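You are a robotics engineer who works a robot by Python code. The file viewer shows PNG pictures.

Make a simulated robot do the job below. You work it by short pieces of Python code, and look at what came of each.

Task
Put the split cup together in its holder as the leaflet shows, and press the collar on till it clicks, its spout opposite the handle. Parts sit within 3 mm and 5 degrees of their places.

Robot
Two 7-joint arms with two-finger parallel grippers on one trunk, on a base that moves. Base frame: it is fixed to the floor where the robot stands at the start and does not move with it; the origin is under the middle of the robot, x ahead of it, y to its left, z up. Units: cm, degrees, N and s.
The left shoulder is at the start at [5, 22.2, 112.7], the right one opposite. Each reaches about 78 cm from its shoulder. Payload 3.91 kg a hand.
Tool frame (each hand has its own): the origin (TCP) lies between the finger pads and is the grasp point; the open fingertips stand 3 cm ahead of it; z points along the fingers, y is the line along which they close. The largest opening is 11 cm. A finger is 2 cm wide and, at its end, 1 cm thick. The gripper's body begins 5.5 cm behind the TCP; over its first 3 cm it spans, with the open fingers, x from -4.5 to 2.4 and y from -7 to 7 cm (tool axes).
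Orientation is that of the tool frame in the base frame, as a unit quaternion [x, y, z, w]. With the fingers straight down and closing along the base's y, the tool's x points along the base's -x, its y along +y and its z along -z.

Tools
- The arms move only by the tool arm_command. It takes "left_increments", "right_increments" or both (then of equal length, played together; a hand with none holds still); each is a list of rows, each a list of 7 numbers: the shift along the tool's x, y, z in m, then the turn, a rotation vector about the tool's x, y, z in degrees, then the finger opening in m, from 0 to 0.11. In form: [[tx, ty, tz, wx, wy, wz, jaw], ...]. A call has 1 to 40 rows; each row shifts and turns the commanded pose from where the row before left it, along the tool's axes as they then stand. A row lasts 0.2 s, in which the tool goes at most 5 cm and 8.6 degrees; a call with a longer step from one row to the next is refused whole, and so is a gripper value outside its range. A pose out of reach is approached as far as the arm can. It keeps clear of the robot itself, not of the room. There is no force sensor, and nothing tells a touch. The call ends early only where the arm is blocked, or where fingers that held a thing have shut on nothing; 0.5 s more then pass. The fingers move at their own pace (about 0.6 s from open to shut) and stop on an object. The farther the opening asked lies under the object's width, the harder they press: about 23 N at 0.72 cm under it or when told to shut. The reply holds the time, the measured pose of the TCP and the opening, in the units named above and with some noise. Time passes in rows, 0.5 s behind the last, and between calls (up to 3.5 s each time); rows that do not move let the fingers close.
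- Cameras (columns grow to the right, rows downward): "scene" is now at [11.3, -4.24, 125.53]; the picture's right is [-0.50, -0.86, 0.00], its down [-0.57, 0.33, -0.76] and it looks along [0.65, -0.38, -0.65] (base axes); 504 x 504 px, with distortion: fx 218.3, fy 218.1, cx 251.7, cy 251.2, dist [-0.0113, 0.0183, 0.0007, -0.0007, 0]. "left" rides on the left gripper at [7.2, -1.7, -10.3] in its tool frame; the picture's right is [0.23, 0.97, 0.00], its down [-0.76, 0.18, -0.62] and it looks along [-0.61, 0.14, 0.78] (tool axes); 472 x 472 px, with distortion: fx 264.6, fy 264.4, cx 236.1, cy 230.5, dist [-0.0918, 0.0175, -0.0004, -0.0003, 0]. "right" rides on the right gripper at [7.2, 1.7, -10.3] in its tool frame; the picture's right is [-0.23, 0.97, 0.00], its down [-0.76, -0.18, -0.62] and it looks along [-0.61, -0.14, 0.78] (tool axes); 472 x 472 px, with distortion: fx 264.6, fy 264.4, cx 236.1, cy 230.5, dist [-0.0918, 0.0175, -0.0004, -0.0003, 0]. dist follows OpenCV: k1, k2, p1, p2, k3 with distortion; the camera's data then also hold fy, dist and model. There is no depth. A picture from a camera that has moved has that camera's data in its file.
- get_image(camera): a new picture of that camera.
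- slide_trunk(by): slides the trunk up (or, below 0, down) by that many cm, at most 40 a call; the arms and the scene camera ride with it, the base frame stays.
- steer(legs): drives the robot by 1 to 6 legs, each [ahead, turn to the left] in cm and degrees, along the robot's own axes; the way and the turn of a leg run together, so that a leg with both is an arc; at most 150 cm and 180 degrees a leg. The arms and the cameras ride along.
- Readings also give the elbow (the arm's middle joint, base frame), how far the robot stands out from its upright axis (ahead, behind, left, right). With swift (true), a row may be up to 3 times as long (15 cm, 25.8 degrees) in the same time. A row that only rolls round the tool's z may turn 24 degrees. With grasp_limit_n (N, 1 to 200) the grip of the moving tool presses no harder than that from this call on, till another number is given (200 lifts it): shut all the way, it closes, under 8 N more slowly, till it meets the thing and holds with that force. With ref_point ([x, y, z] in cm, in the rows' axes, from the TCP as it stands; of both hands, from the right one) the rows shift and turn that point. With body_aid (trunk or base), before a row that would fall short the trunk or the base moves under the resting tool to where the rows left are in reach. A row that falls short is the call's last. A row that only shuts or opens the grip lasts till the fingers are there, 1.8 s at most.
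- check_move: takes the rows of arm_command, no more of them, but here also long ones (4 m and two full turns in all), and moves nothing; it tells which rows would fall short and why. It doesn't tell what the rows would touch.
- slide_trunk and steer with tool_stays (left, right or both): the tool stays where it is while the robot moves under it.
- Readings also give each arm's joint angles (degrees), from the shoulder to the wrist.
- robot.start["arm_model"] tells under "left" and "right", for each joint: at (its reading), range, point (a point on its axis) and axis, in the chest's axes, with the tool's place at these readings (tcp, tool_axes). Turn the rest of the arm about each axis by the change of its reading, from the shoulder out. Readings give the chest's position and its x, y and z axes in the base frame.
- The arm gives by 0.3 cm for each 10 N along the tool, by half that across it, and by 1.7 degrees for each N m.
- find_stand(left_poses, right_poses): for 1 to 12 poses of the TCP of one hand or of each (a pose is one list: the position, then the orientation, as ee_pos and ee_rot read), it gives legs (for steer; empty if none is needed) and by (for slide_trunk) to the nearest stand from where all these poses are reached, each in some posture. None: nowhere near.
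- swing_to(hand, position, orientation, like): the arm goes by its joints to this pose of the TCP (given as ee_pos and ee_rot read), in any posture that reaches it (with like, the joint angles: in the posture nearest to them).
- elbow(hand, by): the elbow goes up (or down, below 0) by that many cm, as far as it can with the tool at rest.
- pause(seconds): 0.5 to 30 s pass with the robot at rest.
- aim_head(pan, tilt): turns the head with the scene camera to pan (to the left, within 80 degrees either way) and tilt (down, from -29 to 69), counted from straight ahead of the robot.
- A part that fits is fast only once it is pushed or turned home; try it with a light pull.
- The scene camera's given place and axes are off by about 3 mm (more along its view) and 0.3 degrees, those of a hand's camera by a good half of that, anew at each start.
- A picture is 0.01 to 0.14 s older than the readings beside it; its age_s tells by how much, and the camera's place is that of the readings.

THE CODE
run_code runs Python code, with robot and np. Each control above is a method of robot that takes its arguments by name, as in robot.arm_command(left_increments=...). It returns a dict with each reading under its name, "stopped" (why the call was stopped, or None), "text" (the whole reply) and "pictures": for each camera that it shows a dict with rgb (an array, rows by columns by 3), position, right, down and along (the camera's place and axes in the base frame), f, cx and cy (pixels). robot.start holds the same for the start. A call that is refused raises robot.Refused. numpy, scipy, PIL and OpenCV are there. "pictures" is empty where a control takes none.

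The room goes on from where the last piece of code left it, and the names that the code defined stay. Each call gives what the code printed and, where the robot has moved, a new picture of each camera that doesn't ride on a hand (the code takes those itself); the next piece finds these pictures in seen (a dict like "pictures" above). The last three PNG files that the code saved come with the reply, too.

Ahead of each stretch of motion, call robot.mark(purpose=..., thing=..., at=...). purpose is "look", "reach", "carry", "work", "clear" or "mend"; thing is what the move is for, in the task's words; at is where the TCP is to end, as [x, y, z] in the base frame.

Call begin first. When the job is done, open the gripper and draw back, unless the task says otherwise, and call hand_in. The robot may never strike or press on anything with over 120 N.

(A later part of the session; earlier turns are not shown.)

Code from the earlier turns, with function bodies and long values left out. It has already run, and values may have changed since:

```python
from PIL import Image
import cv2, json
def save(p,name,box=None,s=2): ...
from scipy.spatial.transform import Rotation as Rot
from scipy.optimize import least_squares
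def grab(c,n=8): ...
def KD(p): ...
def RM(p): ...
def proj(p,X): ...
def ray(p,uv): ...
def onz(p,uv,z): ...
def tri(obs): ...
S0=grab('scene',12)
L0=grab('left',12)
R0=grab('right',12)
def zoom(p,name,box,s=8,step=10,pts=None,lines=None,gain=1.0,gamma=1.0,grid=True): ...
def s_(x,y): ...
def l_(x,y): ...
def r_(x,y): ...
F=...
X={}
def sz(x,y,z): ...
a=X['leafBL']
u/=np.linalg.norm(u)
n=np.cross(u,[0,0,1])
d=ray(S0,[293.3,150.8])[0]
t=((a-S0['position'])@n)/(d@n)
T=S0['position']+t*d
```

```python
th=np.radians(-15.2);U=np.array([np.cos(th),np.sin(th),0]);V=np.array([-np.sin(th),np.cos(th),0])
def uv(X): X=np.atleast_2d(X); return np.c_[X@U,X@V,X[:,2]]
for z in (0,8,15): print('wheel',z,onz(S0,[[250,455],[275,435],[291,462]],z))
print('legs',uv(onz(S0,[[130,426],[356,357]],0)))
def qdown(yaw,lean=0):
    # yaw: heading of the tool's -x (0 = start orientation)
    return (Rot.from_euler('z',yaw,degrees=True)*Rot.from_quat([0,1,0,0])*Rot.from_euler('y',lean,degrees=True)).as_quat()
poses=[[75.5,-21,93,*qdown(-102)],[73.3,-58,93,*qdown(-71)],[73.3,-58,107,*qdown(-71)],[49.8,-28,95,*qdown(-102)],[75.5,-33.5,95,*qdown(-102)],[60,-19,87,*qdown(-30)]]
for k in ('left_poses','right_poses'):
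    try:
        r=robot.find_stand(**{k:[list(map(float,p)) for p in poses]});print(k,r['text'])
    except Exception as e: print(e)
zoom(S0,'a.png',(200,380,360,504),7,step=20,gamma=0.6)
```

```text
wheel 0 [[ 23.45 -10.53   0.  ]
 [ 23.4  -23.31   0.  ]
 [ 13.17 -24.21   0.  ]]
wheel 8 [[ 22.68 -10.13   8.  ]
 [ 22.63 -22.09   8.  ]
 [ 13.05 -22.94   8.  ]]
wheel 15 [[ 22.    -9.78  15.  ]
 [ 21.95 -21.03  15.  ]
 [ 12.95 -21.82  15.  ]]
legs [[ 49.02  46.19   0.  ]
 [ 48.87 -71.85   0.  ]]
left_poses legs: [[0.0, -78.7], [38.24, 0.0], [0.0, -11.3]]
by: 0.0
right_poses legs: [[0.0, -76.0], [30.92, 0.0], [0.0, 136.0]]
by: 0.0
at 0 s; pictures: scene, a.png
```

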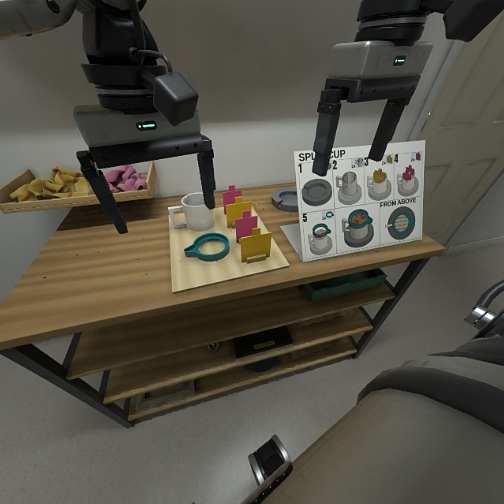

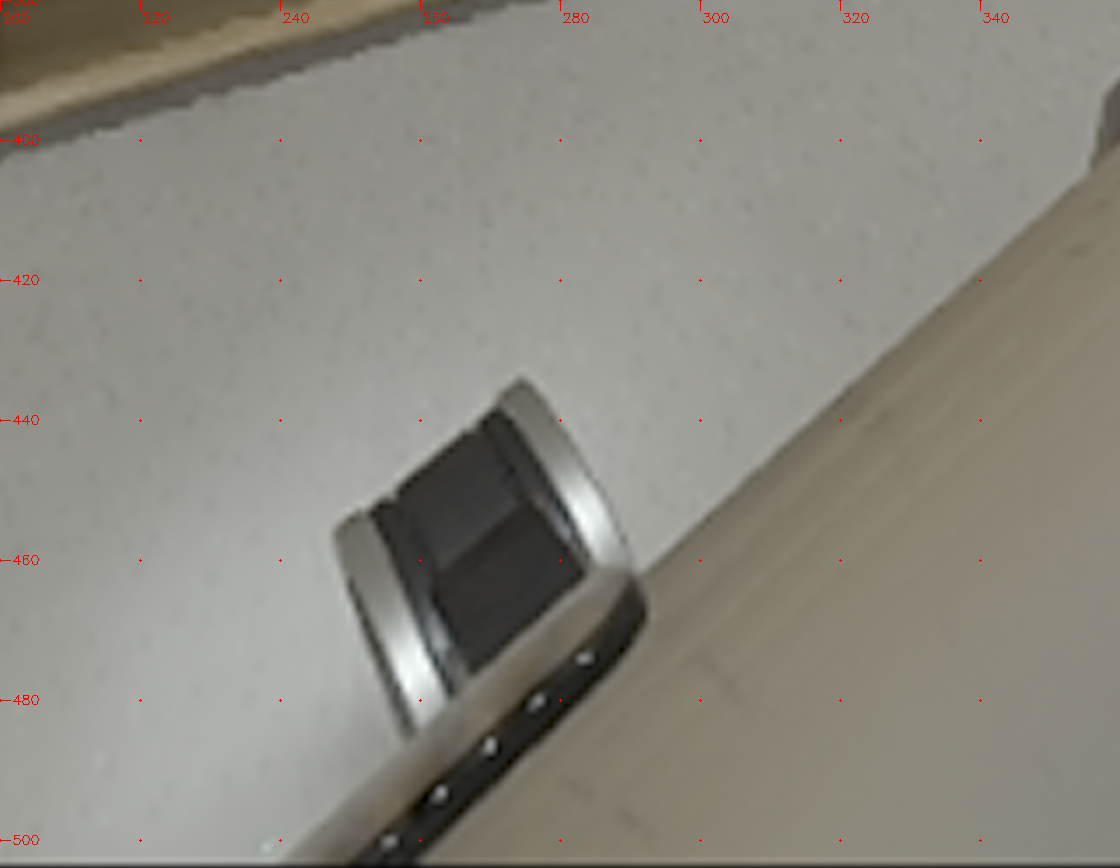

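```python
AM=robot.start['arm_model']['left']
def fk(q):
    R=np.eye(3);t=np.zeros(3);pts=[]
    for i in range(7):
        p=np.array(AM['point'][i]);a=np.array(AM['axis'][i]);a=a/np.linalg.norm(a)
        pts.append(R@p+t)
        Ri=Rot.from_rotvec(a*np.radians(q[i]-AM['at'][i])).as_matrix()
        t=t+R@(p-Ri@p);R=R@Ri
    return R@np.array(AM['tcp'])+t,R@np.array(AM['tool_axes']).T,np.array(pts)
lo,hi=np.array(AM['range']).T
def ik(pos,quat,base,q0,elb=None):
    bx,by,bz,h=base;Rb=Rot.from_euler('z',h,degrees=True).as_matrix()
    p=Rb.T@(np.array(pos)-[bx,by,bz]);Rt=Rb.T@Rot.from_quat(quat).as_matrix()
    def f(q):
        P_,R_,pts=fk(q)
        e=[*(P_-p),*(Rot.from_matrix(R_@Rt.T).as_rotvec()*30),*((q-q0)*0.0005)]
        if elb is not None: e.append(0.03*(pts[3][2]+bz-elb))
        return e
    s=least_squares(f,np.clip(q0,lo+1,hi-1),bounds=(lo,hi))
    pts=fk(s.x)[2]@Rb.T+[bx,by,bz]
    return s.x,np.linalg.norm(s.fun[:6]),pts
for (u0,v0,h) in [(14.5,-33,-65),(14,-37,-50),(15,-29,-75)]:
    b=u0*U+v0*V;base=(b[0],b[1],120,h-15.2);print('base',np.array(base))
    q=np.array([60,60,-60,80,-70,90,-20.])
    for nm,p,y in [('cup',[75.5,-21,91],78),('cup hi',[75.5,-21,107],78),('hold hi',[73.3,-58,107],109),('hold',[73.3,-58,91],109),('Y1',[49.8,-28,95.5],78),('Y1 hi',[49.8,-28,107],78),('P2',[75.5,-33.5,95.5],78),('col',[61,-19,86.5],150),('col2',[73.3,-58,95],14)]:
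        q,e,pts=ik(p,qdown(y),base,q,elb=121);print(' ',nm,q.round(),round(e,2),'elbow',uv(pts[3])[0].round())
print(robot.check_move(left_increments=[[-0.05,0,0,0,0,-60,0.11]]))
robot.mark(purpose='look',thing='free floor on the right',at=[39.6,-7.4,112.4])
r=robot.aim_head(pan=-80,tilt=45);print(r['text'])
```

```text
base [  5.34 -35.65 120.   -80.2 ]
  cup [  84.  128. -113.   67.  -75.   67.  -87.] 0.0 elbow [ 52.  -2. 121.]
  cup hi [ 88. 133. -78.  70. -92. 100. -85.] 0.0 elbow [ 50.  -1. 121.]
  hold hi [ 98.  89. -86.  70. -94. 101. -10.] 0.0 elbow [ 65. -18. 120.]
  hold [ 120.   84. -146.   67.  -77.   68.  -12.] 0.0 elbow [ 65. -20. 121.]
  Y1 [  16.  147. -106.  139.  -55.    8.  -71.] 0.03 elbow [ 50. -14. 143.]
  Y1 hi [ -40.  147. -108.  127.   55.   61. -172.] 6.2 elbow [ 59. -34. 139.]
  P2 [ -66.  130.  -76.   79.   66.   63. -142.] 0.0 elbow [ 65. -33. 127.]
  col [ -66.  113.  -74.  102.   87.   51. -116.] 0.0 elbow [ 66. -25. 124.]
  col2 [ -30.   94.   13.   70.  -80.   75. -106.] 0.0 elbow [ 65. -18. 121.]
base [  3.81 -39.38 120.   -65.2 ]
  cup [  77.  108. -107.   62.  -71.   66.  -87.] 0.0 elbow [ 52.  -2. 121.]
  cup hi [ 87. 112. -76.  65. -93. 100. -84.] 0.0 elbow [ 50.  -1. 121.]
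  hold hi [ 93.  67. -81.  59. -95. 100. -15.] 0.0 elbow [ 63. -20. 121.]
  hold [  98.   62. -129.   56.  -68.   66.  -18.] 0.0 elbow [ 64. -22. 121.]
  Y1 [  86.  146. -103.  137.  -99.   78.  -45.] 0.0 elbow [ 33.   3. 121.]
  Y1 hi [ 89. 147. -75. 137. -79.  99. -46.] 0.0 elbow [ 33.   3. 121.]
  P2 [ 75. 101. -90.  72. -82.  76. -67.] 0.0 elbow [ 55.  -5. 121.]
  col [  84.  132. -118.   99.  -91.   58.    2.] 0.0 elbow [ 40.   3. 121.]
  col2 [  98.   66. -116.   59.  -77.   75. -111.] 0.0 elbow [ 63. -20. 121.]
base [  6.87 -31.92 120.   -90.2 ]
  cup [  85.  141. -113.   71.  -77.   67.  -85.] 0.0 elbow [ 52.  -2. 121.]
  cup hi [ 88. 145. -79.  73. -92. 100. -84.] 0.0 elbow [ 50.  -1. 121.]
  hold hi [ 83. 101. -73.  73. -92. 100.  -8.] 0.0 elbow [ 65. -17. 121.]
  hold [ 62.  97. -88.  71. -78.  67. -10.] 0.0 elbow [ 66. -19. 121.]
  Y1 [  14.  147. -118.  141.   32.    4. -157.] 0.02 elbow [ 53. -17. 143.]
  Y1 hi [ -37.  147. -117.  132.   54.   59. -172.] 4.4 elbow [ 58. -37. 140.]
  P2 [ -66.  123.  -83.   82.   72.   66. -146.] 0.0 elbow [ 66. -34. 126.]
  col [ -66.  105.  -79.  103.   92.   55. -118.] 0.0 elbow [ 67. -26. 122.]
  col2 [  64.  100.  -83.   73.  -80.   74. -103.] 0.0 elbow [ 66. -18. 122.]
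{'stopped': None, 'text': 'every row is in reach', 'every row is in reach': '', 'pictures': {}}
time_s: 1.6
left_ee_pos: [39.56, -7.41, 112.38]
left_ee_rot: [-0.001, 1.0, -0.001, 0.001]
left_finger_gap: 11.0
left_joint angles: [110.6, -1.5, -79.4, 73.6, -72.4, 104.8, -100.6]
left_elbow: [32.93, 19.39, 123.35]
right_ee_pos: [32.48, -33.4, 117.16]
right_ee_rot: [0.0, 1.0, 0.0, 0.0]
right_finger_gap: 11.0
right_joint angles: [-4.0, 121.7, 31.3, 107.8, -51.1, 101.7, -147.9]
right_elbow: [8.05, -46.62, 128.79]
trunk travel left (down, up): [-36.9, 11.4]
robot x, y, heading: [-0.13, 0.26, -0.2]
stands out: [44.2, 29.3, 29.3, 54.4]
chest position: [-0.03, 0.03, 112.61]
chest axes: [[1.0, 0.0, 0.0], [0.0, 1.0, 0.0], [0.0, 0.0, 1.0]]
head pan, tilt: [-80.0, 45.0]
at 2 s; pictures: scene
```

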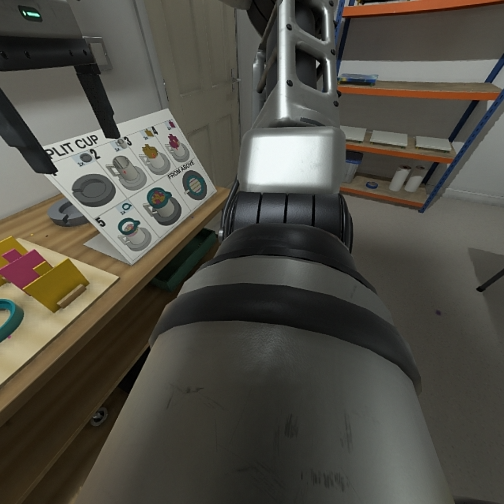

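```python
S1=grab('scene',8);print(S1['position'], onz(S1,[[424,211],[478,290]],0))
PS=[('cup',[75.5,-21,91],78),('cup hi',[75.5,-21,107],78),('hold hi',[73.3,-58,108],109),('hold',[73.3,-58,91],109),('Y1',[49.8,-28,95.5],78),('Y1 hi',[49.8,-28,107],78),('col',[61,-19,86.5],150)]
res=[]
for h in (-30,-40,-45,-50,-55,-60):
  for u0 in (10,12,14):
    for v0 in (-28,-32,-36,-40,-44):
        b=u0*U+v0*V;base=(b[0],b[1],118,h-15.2)
        m=[]
        for nm,p,y in PS:
            q,e,pts=ik(p,qdown(y),base,np.array([90,90,-90,80,-85,85,-50.]),elb=120)
            m.append((q[1],q[3],e))
        m=np.array(m)
        if m[:,2].max()<0.1: res.append((h,u0,v0,m[:,0].max(),m[:,1].min(),m[:,1].max()))
for r_ in res: 
    if r_[3]<143 and r_[4]>35 and r_[5]<140: print(np.round(r_))
```

```text
[  5.41  -8.01 124.94] [[-131.95 -217.01    0.  ]
 [-131.73 -121.3     0.  ]]
[-40.  14. -36. 125.  39. 138.]
[-40.  14. -40. 132.  45. 134.]
[-40.  14. -44. 137.  45. 130.]
[-45.  12. -36. 132.  36. 135.]
[-45.  12. -40. 138.  42. 131.]
[-45.  14. -36. 135.  49. 139.]
[-45.  14. -40. 142.  53. 134.]
[-50.  10. -40. 143.  36. 127.]
[-50.  12. -32. 134.  39. 138.]
[-50.  12. -36. 141.  45. 135.]
at 2 s; pictures: none, as the robot has not moved
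```

```python
b=13.5*U-37.5*V;hd=np.degrees(np.arctan2(b[1],b[0]));print(b,hd)
robot.mark(purpose='reach',thing='cup',at=[75.5,-21,91])
r=robot.aim_head(pan=60,tilt=40)
r=robot.slide_trunk(by=7)
S2=grab('scene',4);L1=grab('left',6);R1=grab('right',6);print(r['text'])
r=robot.steer(legs=[[0,float(hd)],[float(np.linalg.norm(b)),0],[0,float(-60.2-hd)]]);print(r['text'])
last=r
```

```text
[  3.2  -39.73   0.  ] -85.40112364547508
time_s: 5.6
left_ee_pos: [39.66, -7.28, 119.41]
left_ee_rot: [-0.001, 1.0, -0.001, 0.001]
left_finger_gap: 11.0
left_joint angles: [110.6, -1.4, -79.5, 73.7, -72.4, 104.6, -100.6]
left_elbow: [32.64, 19.6, 130.7]
right_ee_pos: [32.31, -33.57, 123.96]
right_ee_rot: [0.0, 1.0, 0.0, -0.001]
right_finger_gap: 11.0
right_joint angles: [-3.9, 121.6, 31.1, 108.0, -51.1, 101.6, -147.9]
right_elbow: [7.7, -46.97, 136.11]
trunk travel left (down, up): [-43.9, 4.4]
robot x, y, heading: [-0.13, 0.26, -0.2]
stands out: [44.2, 29.3, 29.3, 54.4]
chest position: [0.09, 0.01, 119.64]
chest axes: [[1.0, 0.0, -0.0002], [0.0, 1.0, 0.0001], [0.0002, -0.0001, 1.0]]
head pan, tilt: [60.0, 39.9]
time_s: 13.2
left_ee_pos: [16.34, -77.89, 119.4]
left_ee_rot: [0.5, 0.866, 0.0, -0.001]
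left_finger_gap: 11.0
left_joint angles: [110.6, -1.5, -79.5, 73.8, -72.4, 104.7, -100.4]
left_elbow: [35.95, -58.4, 130.58]
right_ee_pos: [-9.77, -84.58, 124.1]
right_ee_rot: [0.501, 0.865, -0.001, 0.001]
right_finger_gap: 11.0
right_joint angles: [-3.9, 121.7, 31.2, 107.9, -51.0, 101.7, -147.9]
right_elbow: [-33.45, -69.99, 136.18]
trunk travel left (down, up): [-43.9, 4.4]
robot x, y, heading: [3.21, -39.66, -60.3]
stands out: [44.1, 29.3, 29.3, 54.4]
chest position: [3.06, -39.8, 119.71]
chest axes: [[0.4986, -0.8669, 0.0003], [0.8669, 0.4986, 0.0004], [-0.0005, 0.0, 1.0]]
head pan, tilt: [60.0, 39.9]
at 13 s; pictures: scene
```

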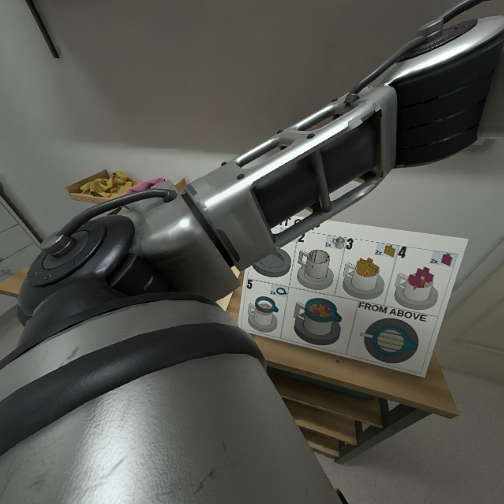

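```python
S3=grab('scene',12);print(S3['position'])
zoom(S3,'a.png',(235,210,470,380),6.5,grid=False)
zoom(S3,'b.png',(285,290,430,370),10,grid=False)
print(proj(S3,[X['leafBL'],[31.95,-79.44,82.6],[46.37,-83.52,108.3]]))
zoom(S1,'c.png',(0,100,230,350),5.5,step=20)
```

```text
[ 13.57 -43.35 132.69]
[[235.34 330.06]
 [422.47 377.35]
 [466.7  238.64]]
at 13 s; pictures: a.png, b.png, c.png
```

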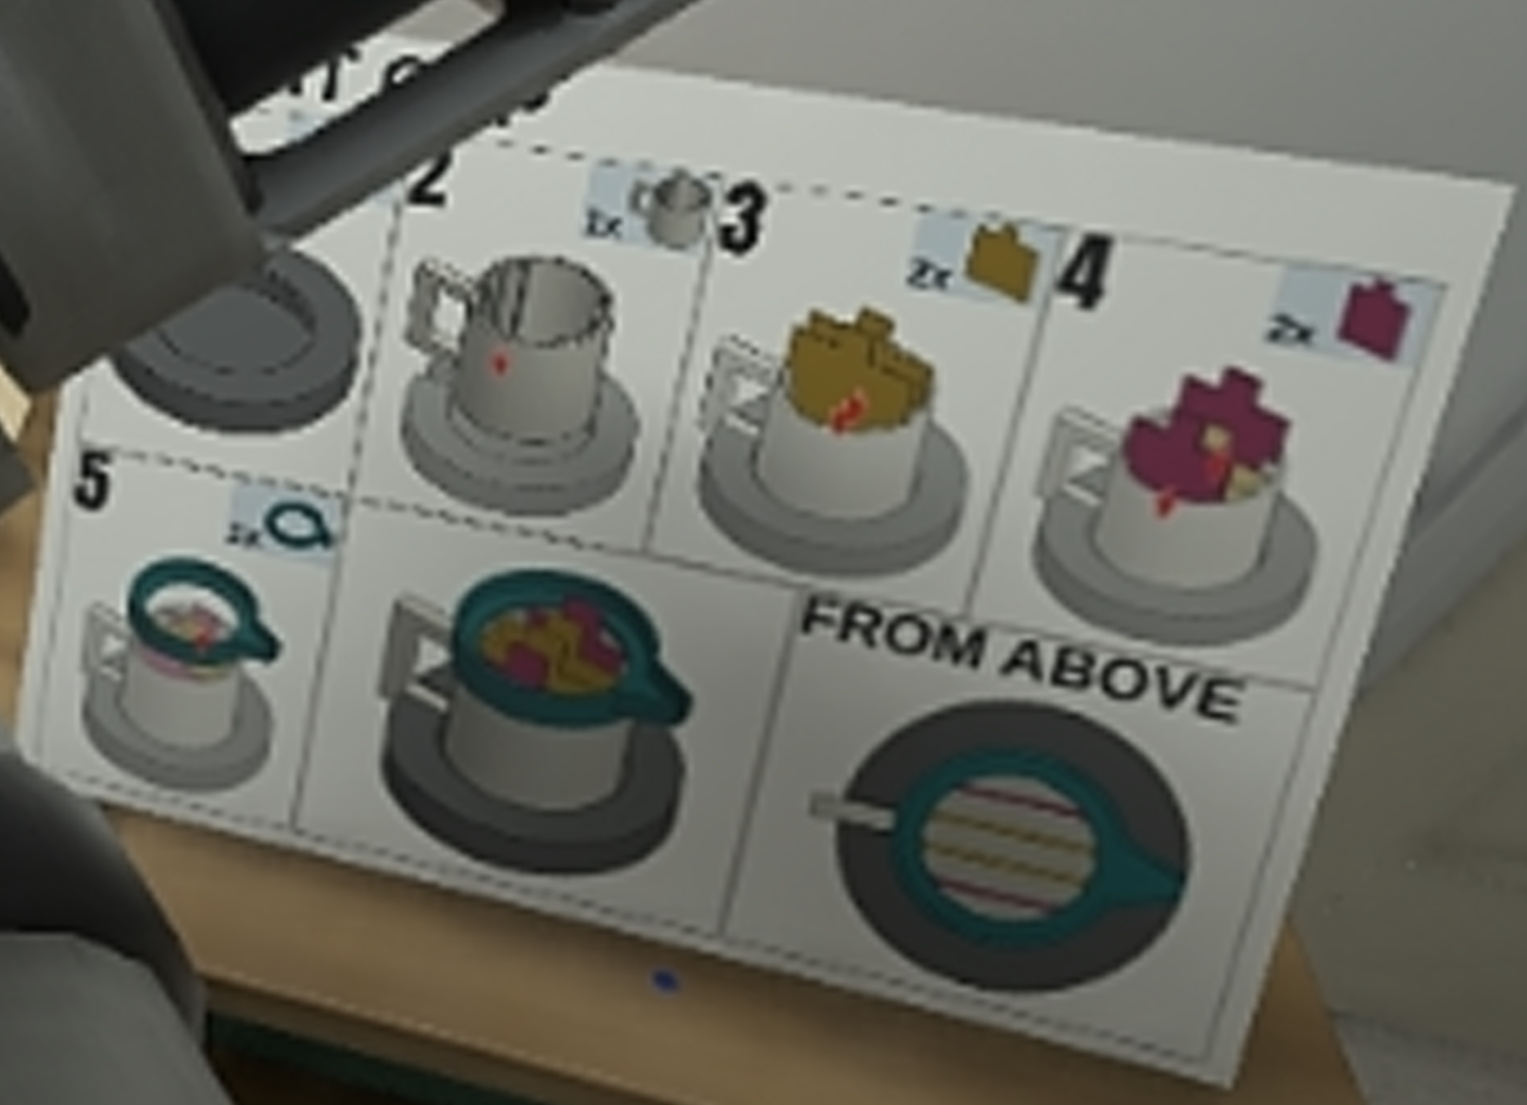

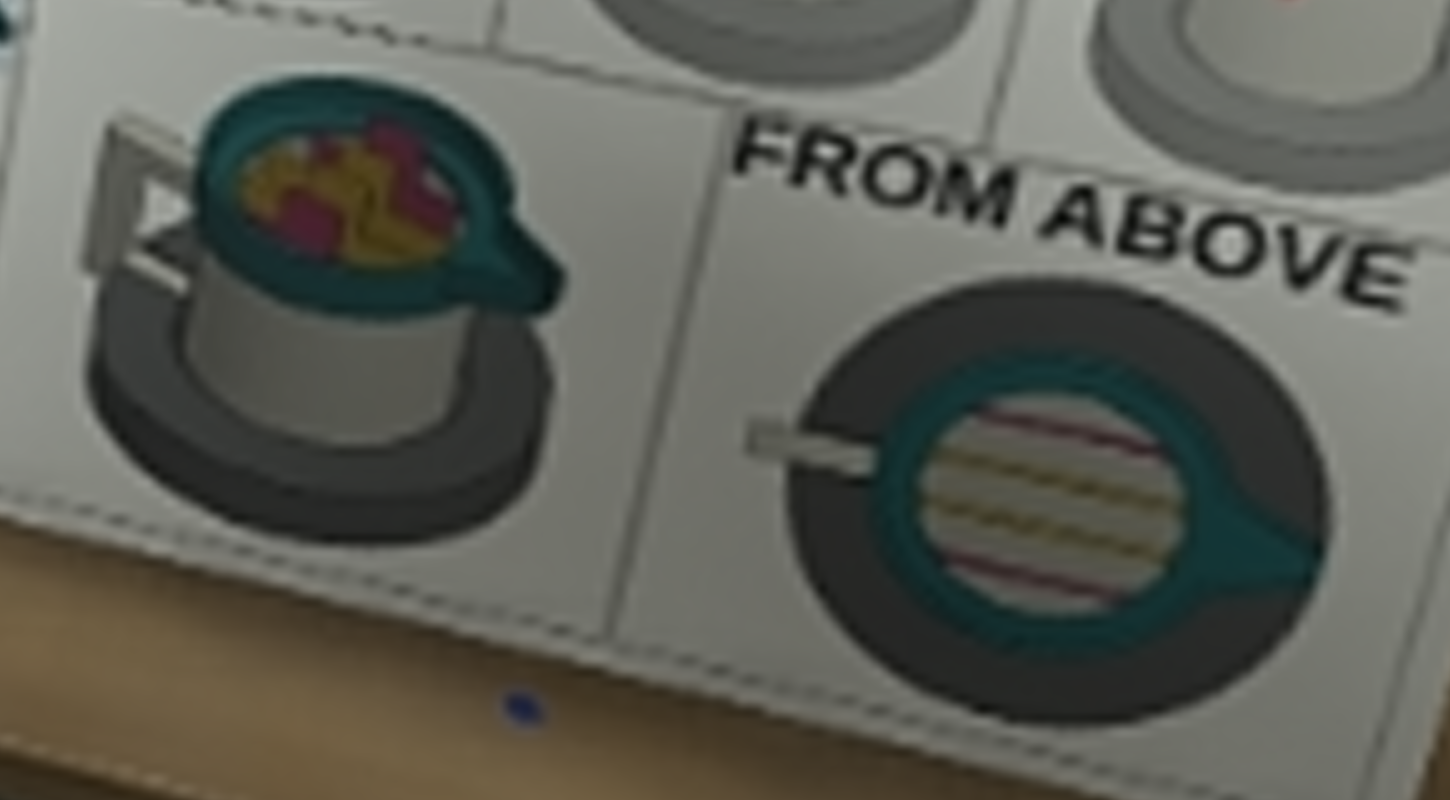

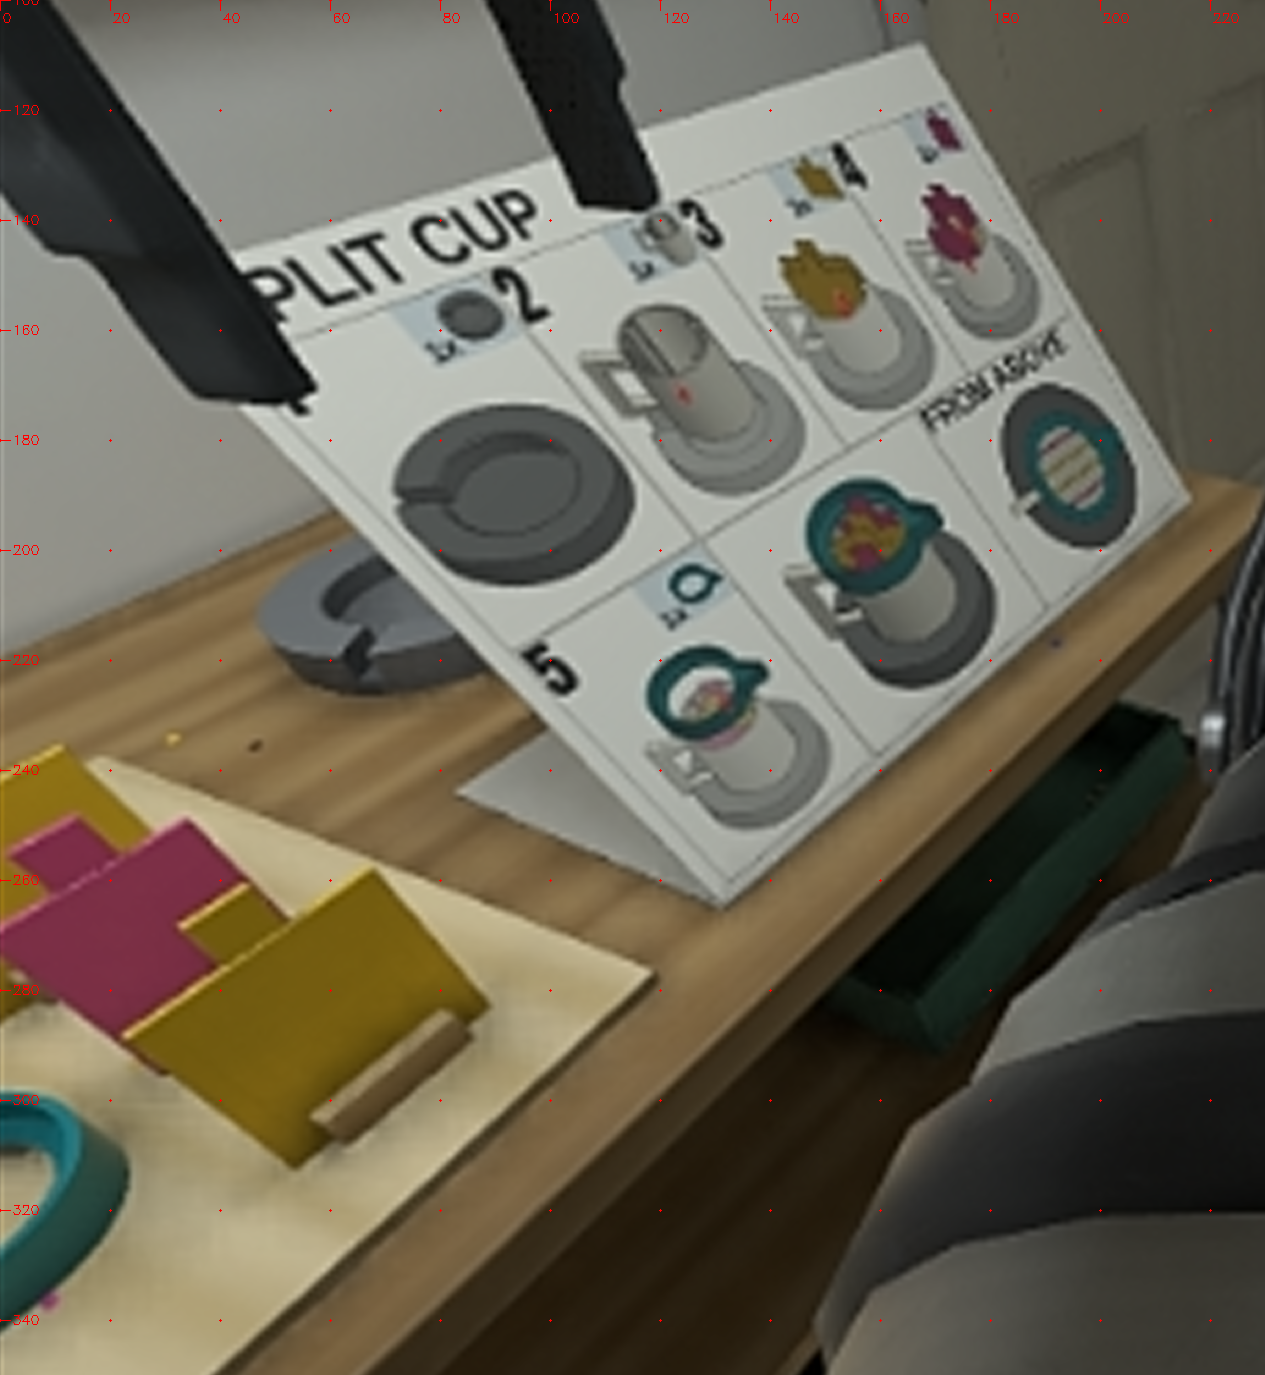

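```python
L2=grab('left',4)
print(L0['position'],L1['position'],R0['position'],R1['position'])
Rr=Rot.from_quat(last['left_ee_rot'])
print('cam in tool',Rr.inv().apply(L2['position']-last['left_ee_pos']))
def fkw(r):
    P_,R_,pts=fk(r['left_joint angles']);A=np.array(r['chest axes']).T
    return A@P_+r['chest position'],A@R_
print(fkw(last)[0],last['left_ee_pos'])
def ypr(R):
    # yaw and small tilt (rotation vector in base) relative to straight-down
    if not isinstance(R,Rot): R=Rot.from_matrix(R) if np.shape(R)==(3,3) else Rot.from_quat(R)
    return (R*Rot.from_quat([0,1,0,0]).inv()).as_euler('ZYX',degrees=True)
print(ypr(last['left_ee_rot']),ypr(fkw(last)[1]))
from scipy.interpolate import CubicSpline, PchipInterpolator
CMD={'p':np.array(last['left_ee_pos'],float),'R':Rot.from_quat(qdown(-60.05)),'jaw':11.0}
LOG=[]
def plan(wps,v=4.0,w=8.0,jaw=None,jaw_from=0.0,smooth=True,ease=True):
    # wps: list of [x,y,z,yaw]; v cm per row, w deg per row
    y0=ypr(CMD['R'])[0]
    W=np.array([[*CMD['p'],y0]]+[list(x) for x in wps],float)
    W[0,3]+=360*np.round((W[1,3]-W[0,3])/360)
    d=np.maximum(np.linalg.norm(np.diff(W[:,:3],axis=0),axis=1)/v,np.abs(np.diff(W[:,3]))/w)
    s=np.r_[0,np.cumsum(np.maximum(d,1e-6))]
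    ss=np.linspace(0,s[-1],2000)
    Q=PchipInterpolator(s,W)(ss) if smooth and len(W)>2 else np.array([np.interp(ss,s,W[:,i]) for i in range(4)]).T
    dd=np.maximum(np.linalg.norm(np.diff(Q[:,:3],axis=0),axis=1)/v,np.abs(np.diff(Q[:,3]))/w);a=np.r_[0,np.cumsum(dd)]
    n=max(1,int(np.ceil(a[-1]+(1 if ease and a[-1]>1.5 else 0))))
    wt=np.ones(n)
    if ease and n>=3: wt[0]=wt[-1]=0.5
    t=np.cumsum(wt)/wt.sum()*a[-1]
    Q=np.array([np.interp(t,a,Q[:,i]) for i in range(4)]).T;Q[-1]=W[-1]
    rows=[];p=CMD['p'];R=CMD['R'];poses=[]
    for i,q in enumerate(Q):
        Rn=TILT*Rot.from_quat(qdown(q[3]))
        j=CMD['jaw'] if (jaw is None or i/n<jaw_from) else jaw
        rows.append([float(x) for x in (*(R.inv().apply(q[:3]-p)/100),*(R.inv()*Rn).as_rotvec(degrees=True),j/100)])
        p=q[:3].copy();R=Rn;poses.append((p,R,j))
    return rows,poses
TILT=Rot.identity()
def report(r):
    global last
    last=r;LOG.append((dict(CMD),{k:v for k,v in r.items() if k!='pictures'}))
    print('t',r['time_s'],'stopped',r['stopped'],'| cmd',CMD['p'],ypr(CMD['R']),'| meas',np.array(r['left_ee_pos']),ypr(r['left_ee_rot']),'gap',r['left_finger_gap'],'\n   elbow',uv(r['left_elbow'])[0],'q',r['left_joint angles'],'chest',r['chest position'])
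    if r['stopped']: print(r['text'])
def go(wps,**k):
    kw={x:k.pop(x) for x in ('grasp_limit_n',) if x in k}
    rows,poses=plan(wps,**k)
    c=robot.check_move(left_increments=rows)
    if 'every row is in reach' not in c['text']:
        print('NOT MOVED:',c['text']);raise RuntimeError('reach')
    r=robot.arm_command(left_increments=rows,**kw)
    CMD['p'],CMD['R'],CMD['jaw']=poses[-1]
    report(r)
    if r['stopped']: raise RuntimeError('stopped')
    return r
def jaw(j,n=1,**kw):
    r=robot.arm_command(left_increments=[[0,0,0,0,0,0,j/100]]*n,**kw);CMD['jaw']=j;report(r);return r
VW={}
def view(name,n=10):
    p=grab('left',n);p['cmd']=dict(CMD);p['read']={k:v for k,v in last.items() if k!='pictures'};VW[name]=p
    print(name,'cam in cmd tool',CMD['R'].inv().apply(p['position']-CMD['p']),'in meas tool',Rot.from_quat(last['left_ee_rot']).inv().apply(p['position']-last['left_ee_pos']))
    return p
robot.mark(purpose='reach',thing='cup',at=[75.5,-21,91])
go([[38,-78,119,-10],[58,-69,117.5,38],[71,-53,115,78]],v=4.6,w=8.4)
p=view('h1');zoom(p,'a.png',(0,0,472,330),3,step=50)
```

```text
[ 32.42  -9.22 122.7 ] [ 32.58  -9.04 129.64] [ 25.1  -31.63 127.52] [ 24.98 -31.71 134.38]
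cam in tool [  7.35  -1.59 -10.27]
[ 16.38 -77.82 119.39] [16.34, -77.89, 119.4]
[-60.     0.1   -0.06] [-59.99  -0.03   0.06]
t 17.3 stopped None | cmd [ 71. -53. 115.] [78.  0.  0.] | meas [ 71.02 -52.9  114.88] [78.07 -0.09 -0.07] gap 11.0 
   elbow [ 60.31 -15.82 125.66] q [116.1, 65.6, -100.6, 62.2, -86.8, 106.8, -45.7] chest [3.1, -39.81, 119.7]
h1 cam in cmd tool [  6.96  -1.78 -10.19] in meas tool [  7.05  -1.78 -10.32]
at 17 s; pictures: scene, a.png
```

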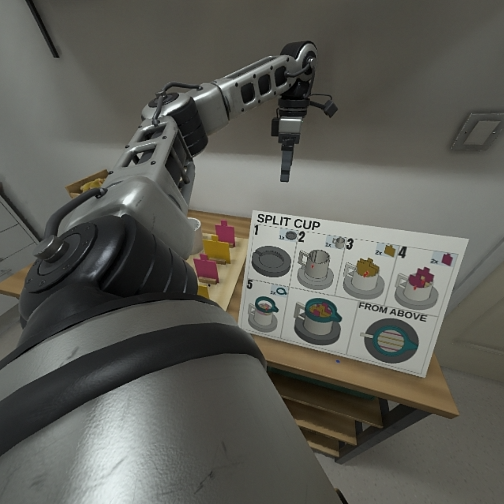

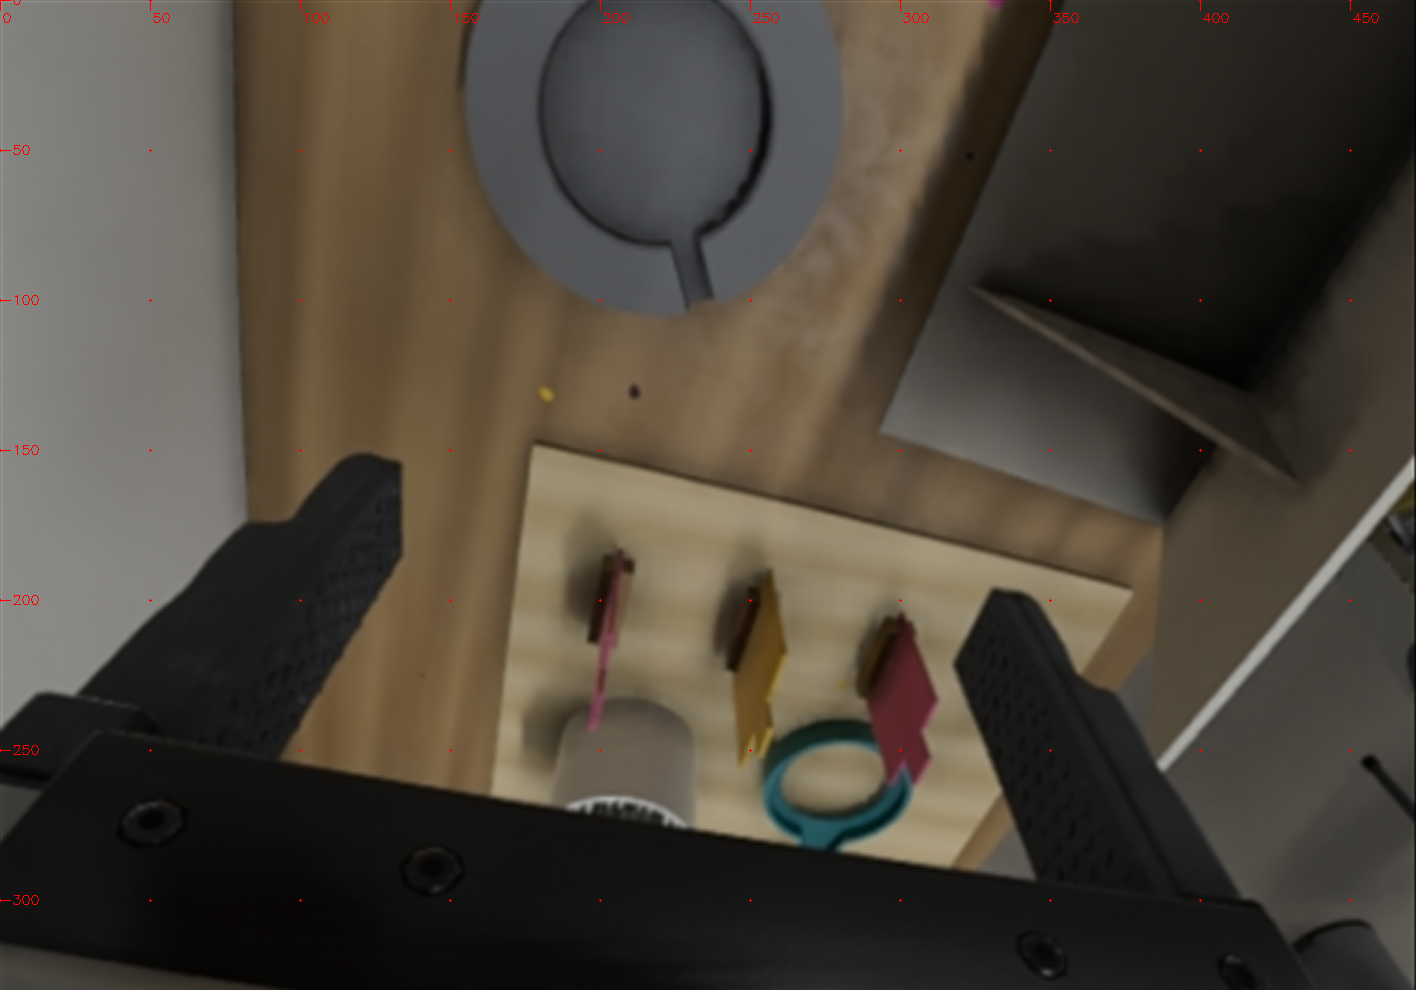

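```python
go([[73,-37,107.5,78]],v=4.5)
p=view('t1');zoom(p,'a.png',(0,0,472,330),3,step=50)
go([[75.2,-21.5,100,78]],v=4.5)
p=view('c1');zoom(p,'b.png',(0,0,472,330),3,step=50)
zoom(p,'c.png',(130,20,370,250),6,step=20)
```

```text
t 18.8 stopped None | cmd [ 73.  -37.  107.5] [78.  0.  0.] | meas [ 73.09 -36.65 107.42] [78.07 -0.02 -0.16] gap 11.0 
   elbow [ 54.33  -5.15 120.22] q [113.9, 92.0, -99.7, 75.5, -94.6, 103.5, -58.8] chest [3.11, -39.81, 119.7]
t1 cam in cmd tool [  6.93  -1.77 -10.14] in meas tool [  7.29  -1.77 -10.22]
t 20.2 stopped None | cmd [ 75.2 -21.5 100. ] [78.  0.  0.] | meas [ 75.13 -21.28  99.87] [78.07  0.07 -0.09] gap 11.0 
   elbow [ 49.25  -0.89 116.65] q [114.2, 105.9, -104.6, 64.6, -99.7, 95.0, -82.7] chest [3.1, -39.8, 119.69]
c1 cam in cmd tool [  7.06  -1.6  -10.09] in meas tool [  7.28  -1.72 -10.21]
at 20 s; pictures: scene, a.png, b.png, c.png
```

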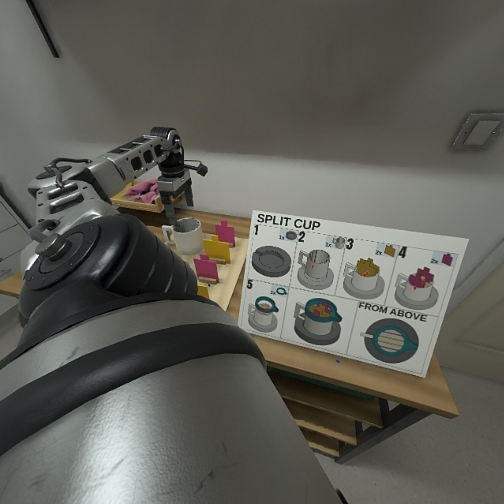

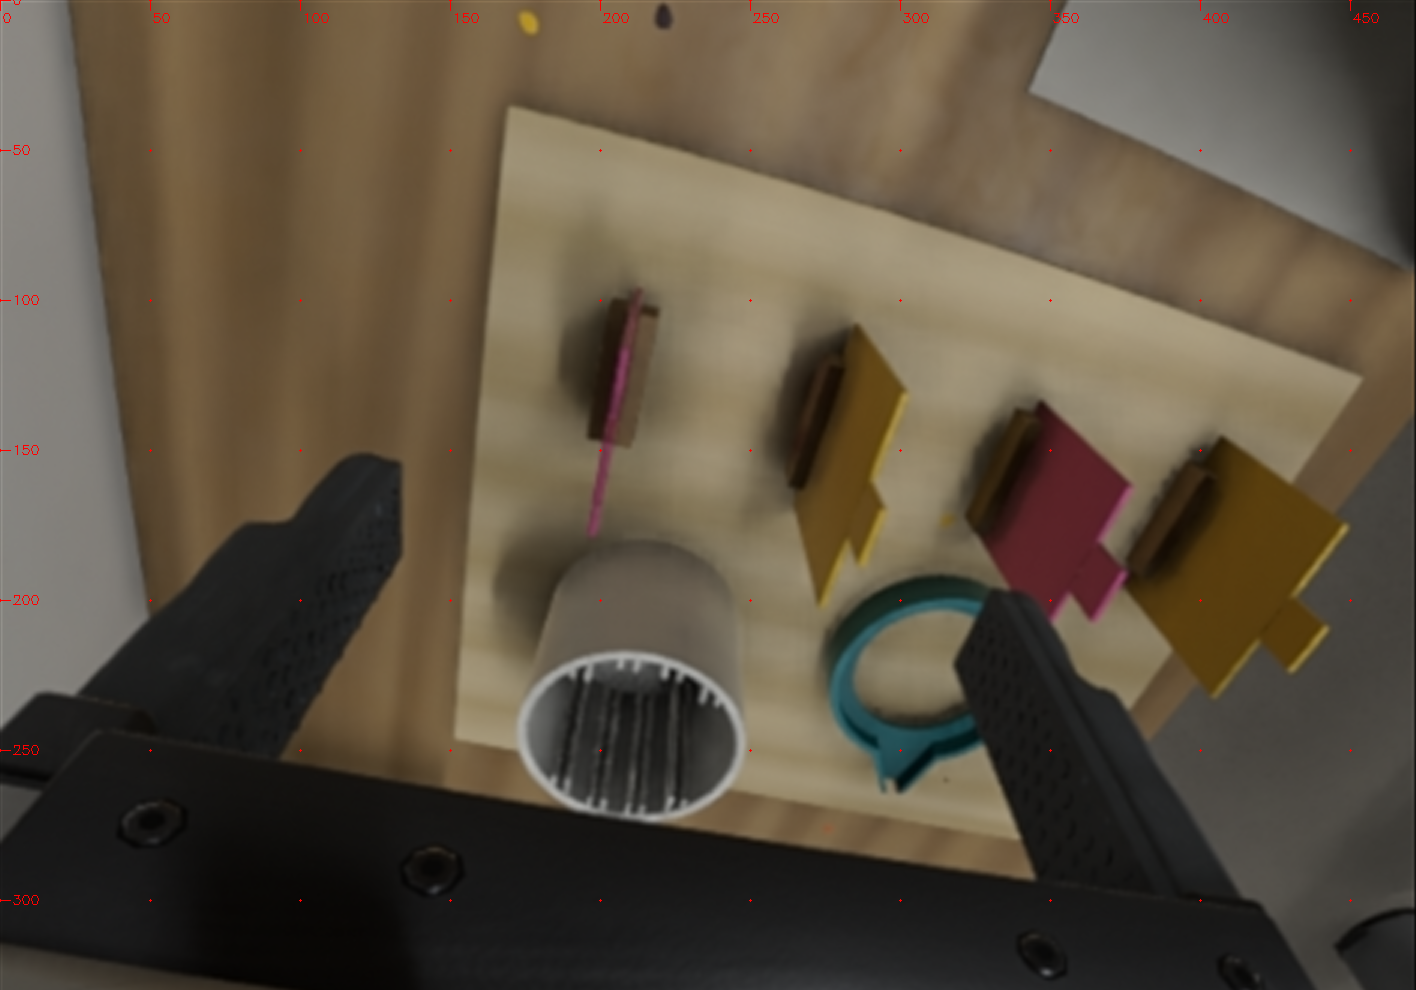

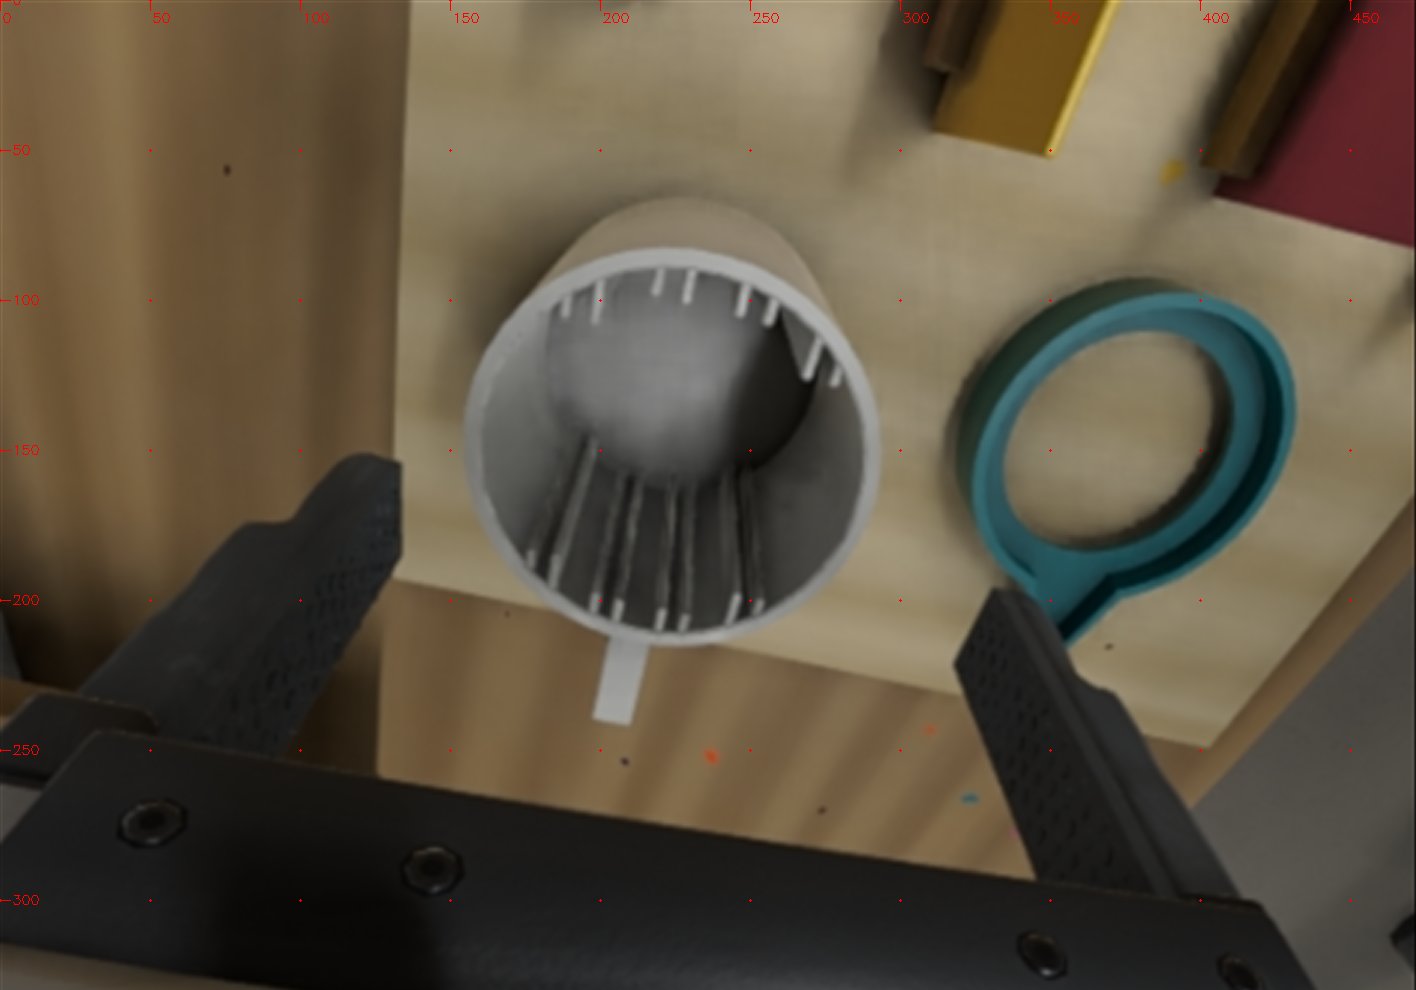

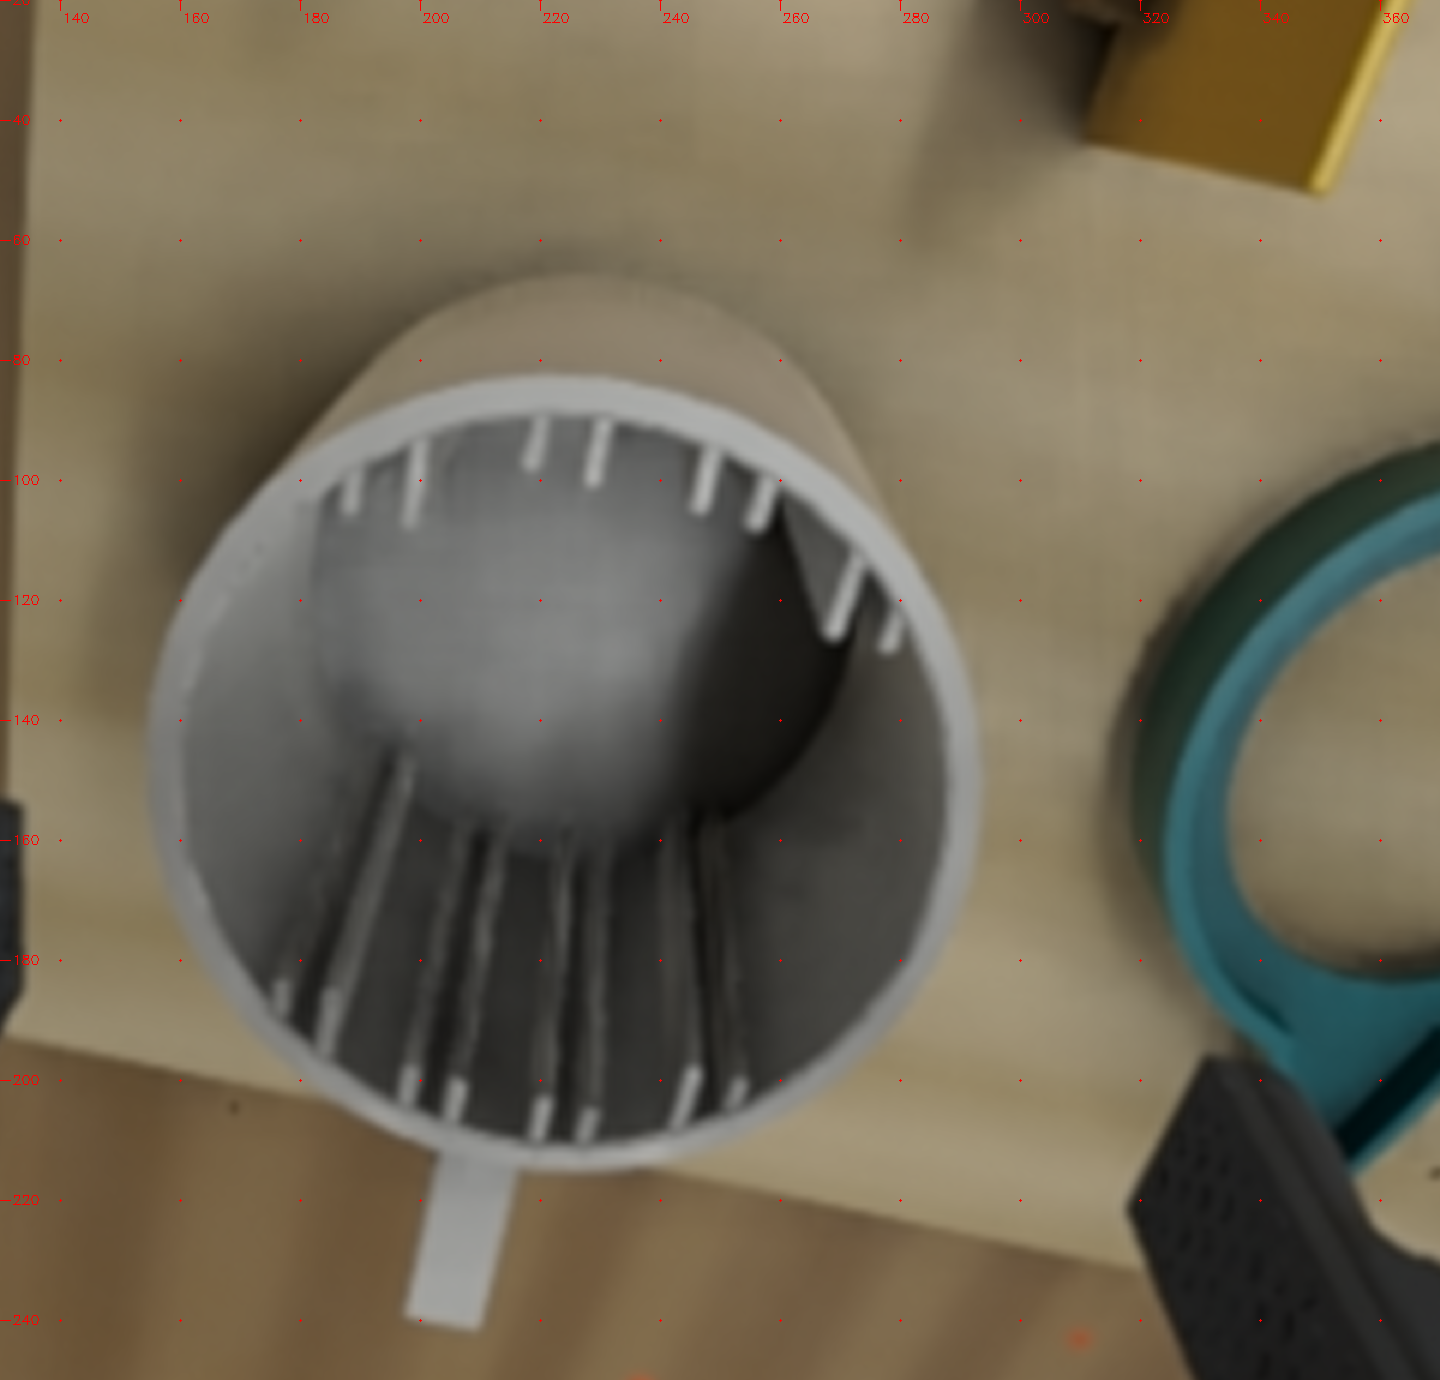

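```python
for k,p in VW.items():
    print(k,np.round(RM(p)@p['cmd']['R'].as_matrix(),4).tolist(), 'fk',fkw(p['read'])[0]-p['cmd']['p'],ypr(fkw(p['read'])[1]))
az=np.radians(13.14);el=np.arccos(0.782)
al=np.array([-np.sin(el)*np.cos(az),np.sin(el)*np.sin(az),np.cos(el)]);ri=np.array([np.sin(az),np.cos(az),0]);dn=np.cross(al,ri)
TC=dict(VW['c1']);TC.update(position=np.array([7.2,-1.68,-10.3]),right=ri,down=dn,along=al)
print(np.round([ri,dn,al],4).tolist())
fp=proj(TC,[[a,b,3] for b in (-5.5,5.5) for a in (1,-1)]);print(fp)
ln=[proj(TC,[[1,b,-2],[1,b,3],[-1,b,3],[-1,b,-2]]) for b in (-5.5,5.5)]
zoom(VW['c1'],'a.png',(70,135,160,260),10,lines=ln,gamma=0.5)
zoom(VW['c1'],'b.png',(300,180,400,300),10,lines=ln,gamma=0.5)
zoom(L1,'c.png',(0,40,330,300),4.5,step=20)
```

```text
h1 [[0.2316, 0.9728, 0.0006], [-0.76, 0.1813, -0.6241], [-0.6073, 0.1441, 0.7813]] fk [ 0.03  0.24 -0.06] [78.17 -0.13  0.06]
t1 [[0.2269, 0.9739, 0.0017], [-0.761, 0.1784, -0.6237], [-0.6078, 0.1402, 0.7816]] fk [ 0.06  0.3  -0.15] [78.13 -0.15 -0.1 ]
c1 [[0.2286, 0.9735, 0.0018], [-0.762, 0.1801, -0.622], [-0.6059, 0.1408, 0.783]] fk [-0.04  0.25 -0.12] [78.13 -0.08 -0.1 ]
[[0.2273, 0.9738, 0.0], [-0.7615, 0.1778, -0.6233], [-0.607, 0.1417, 0.782]]
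[[138.49 149.73]
 [138.01 182.67]
 [332.01 191.14]
 [318.09 218.21]]
at 20 s; pictures: a.png, b.png, c.png
```

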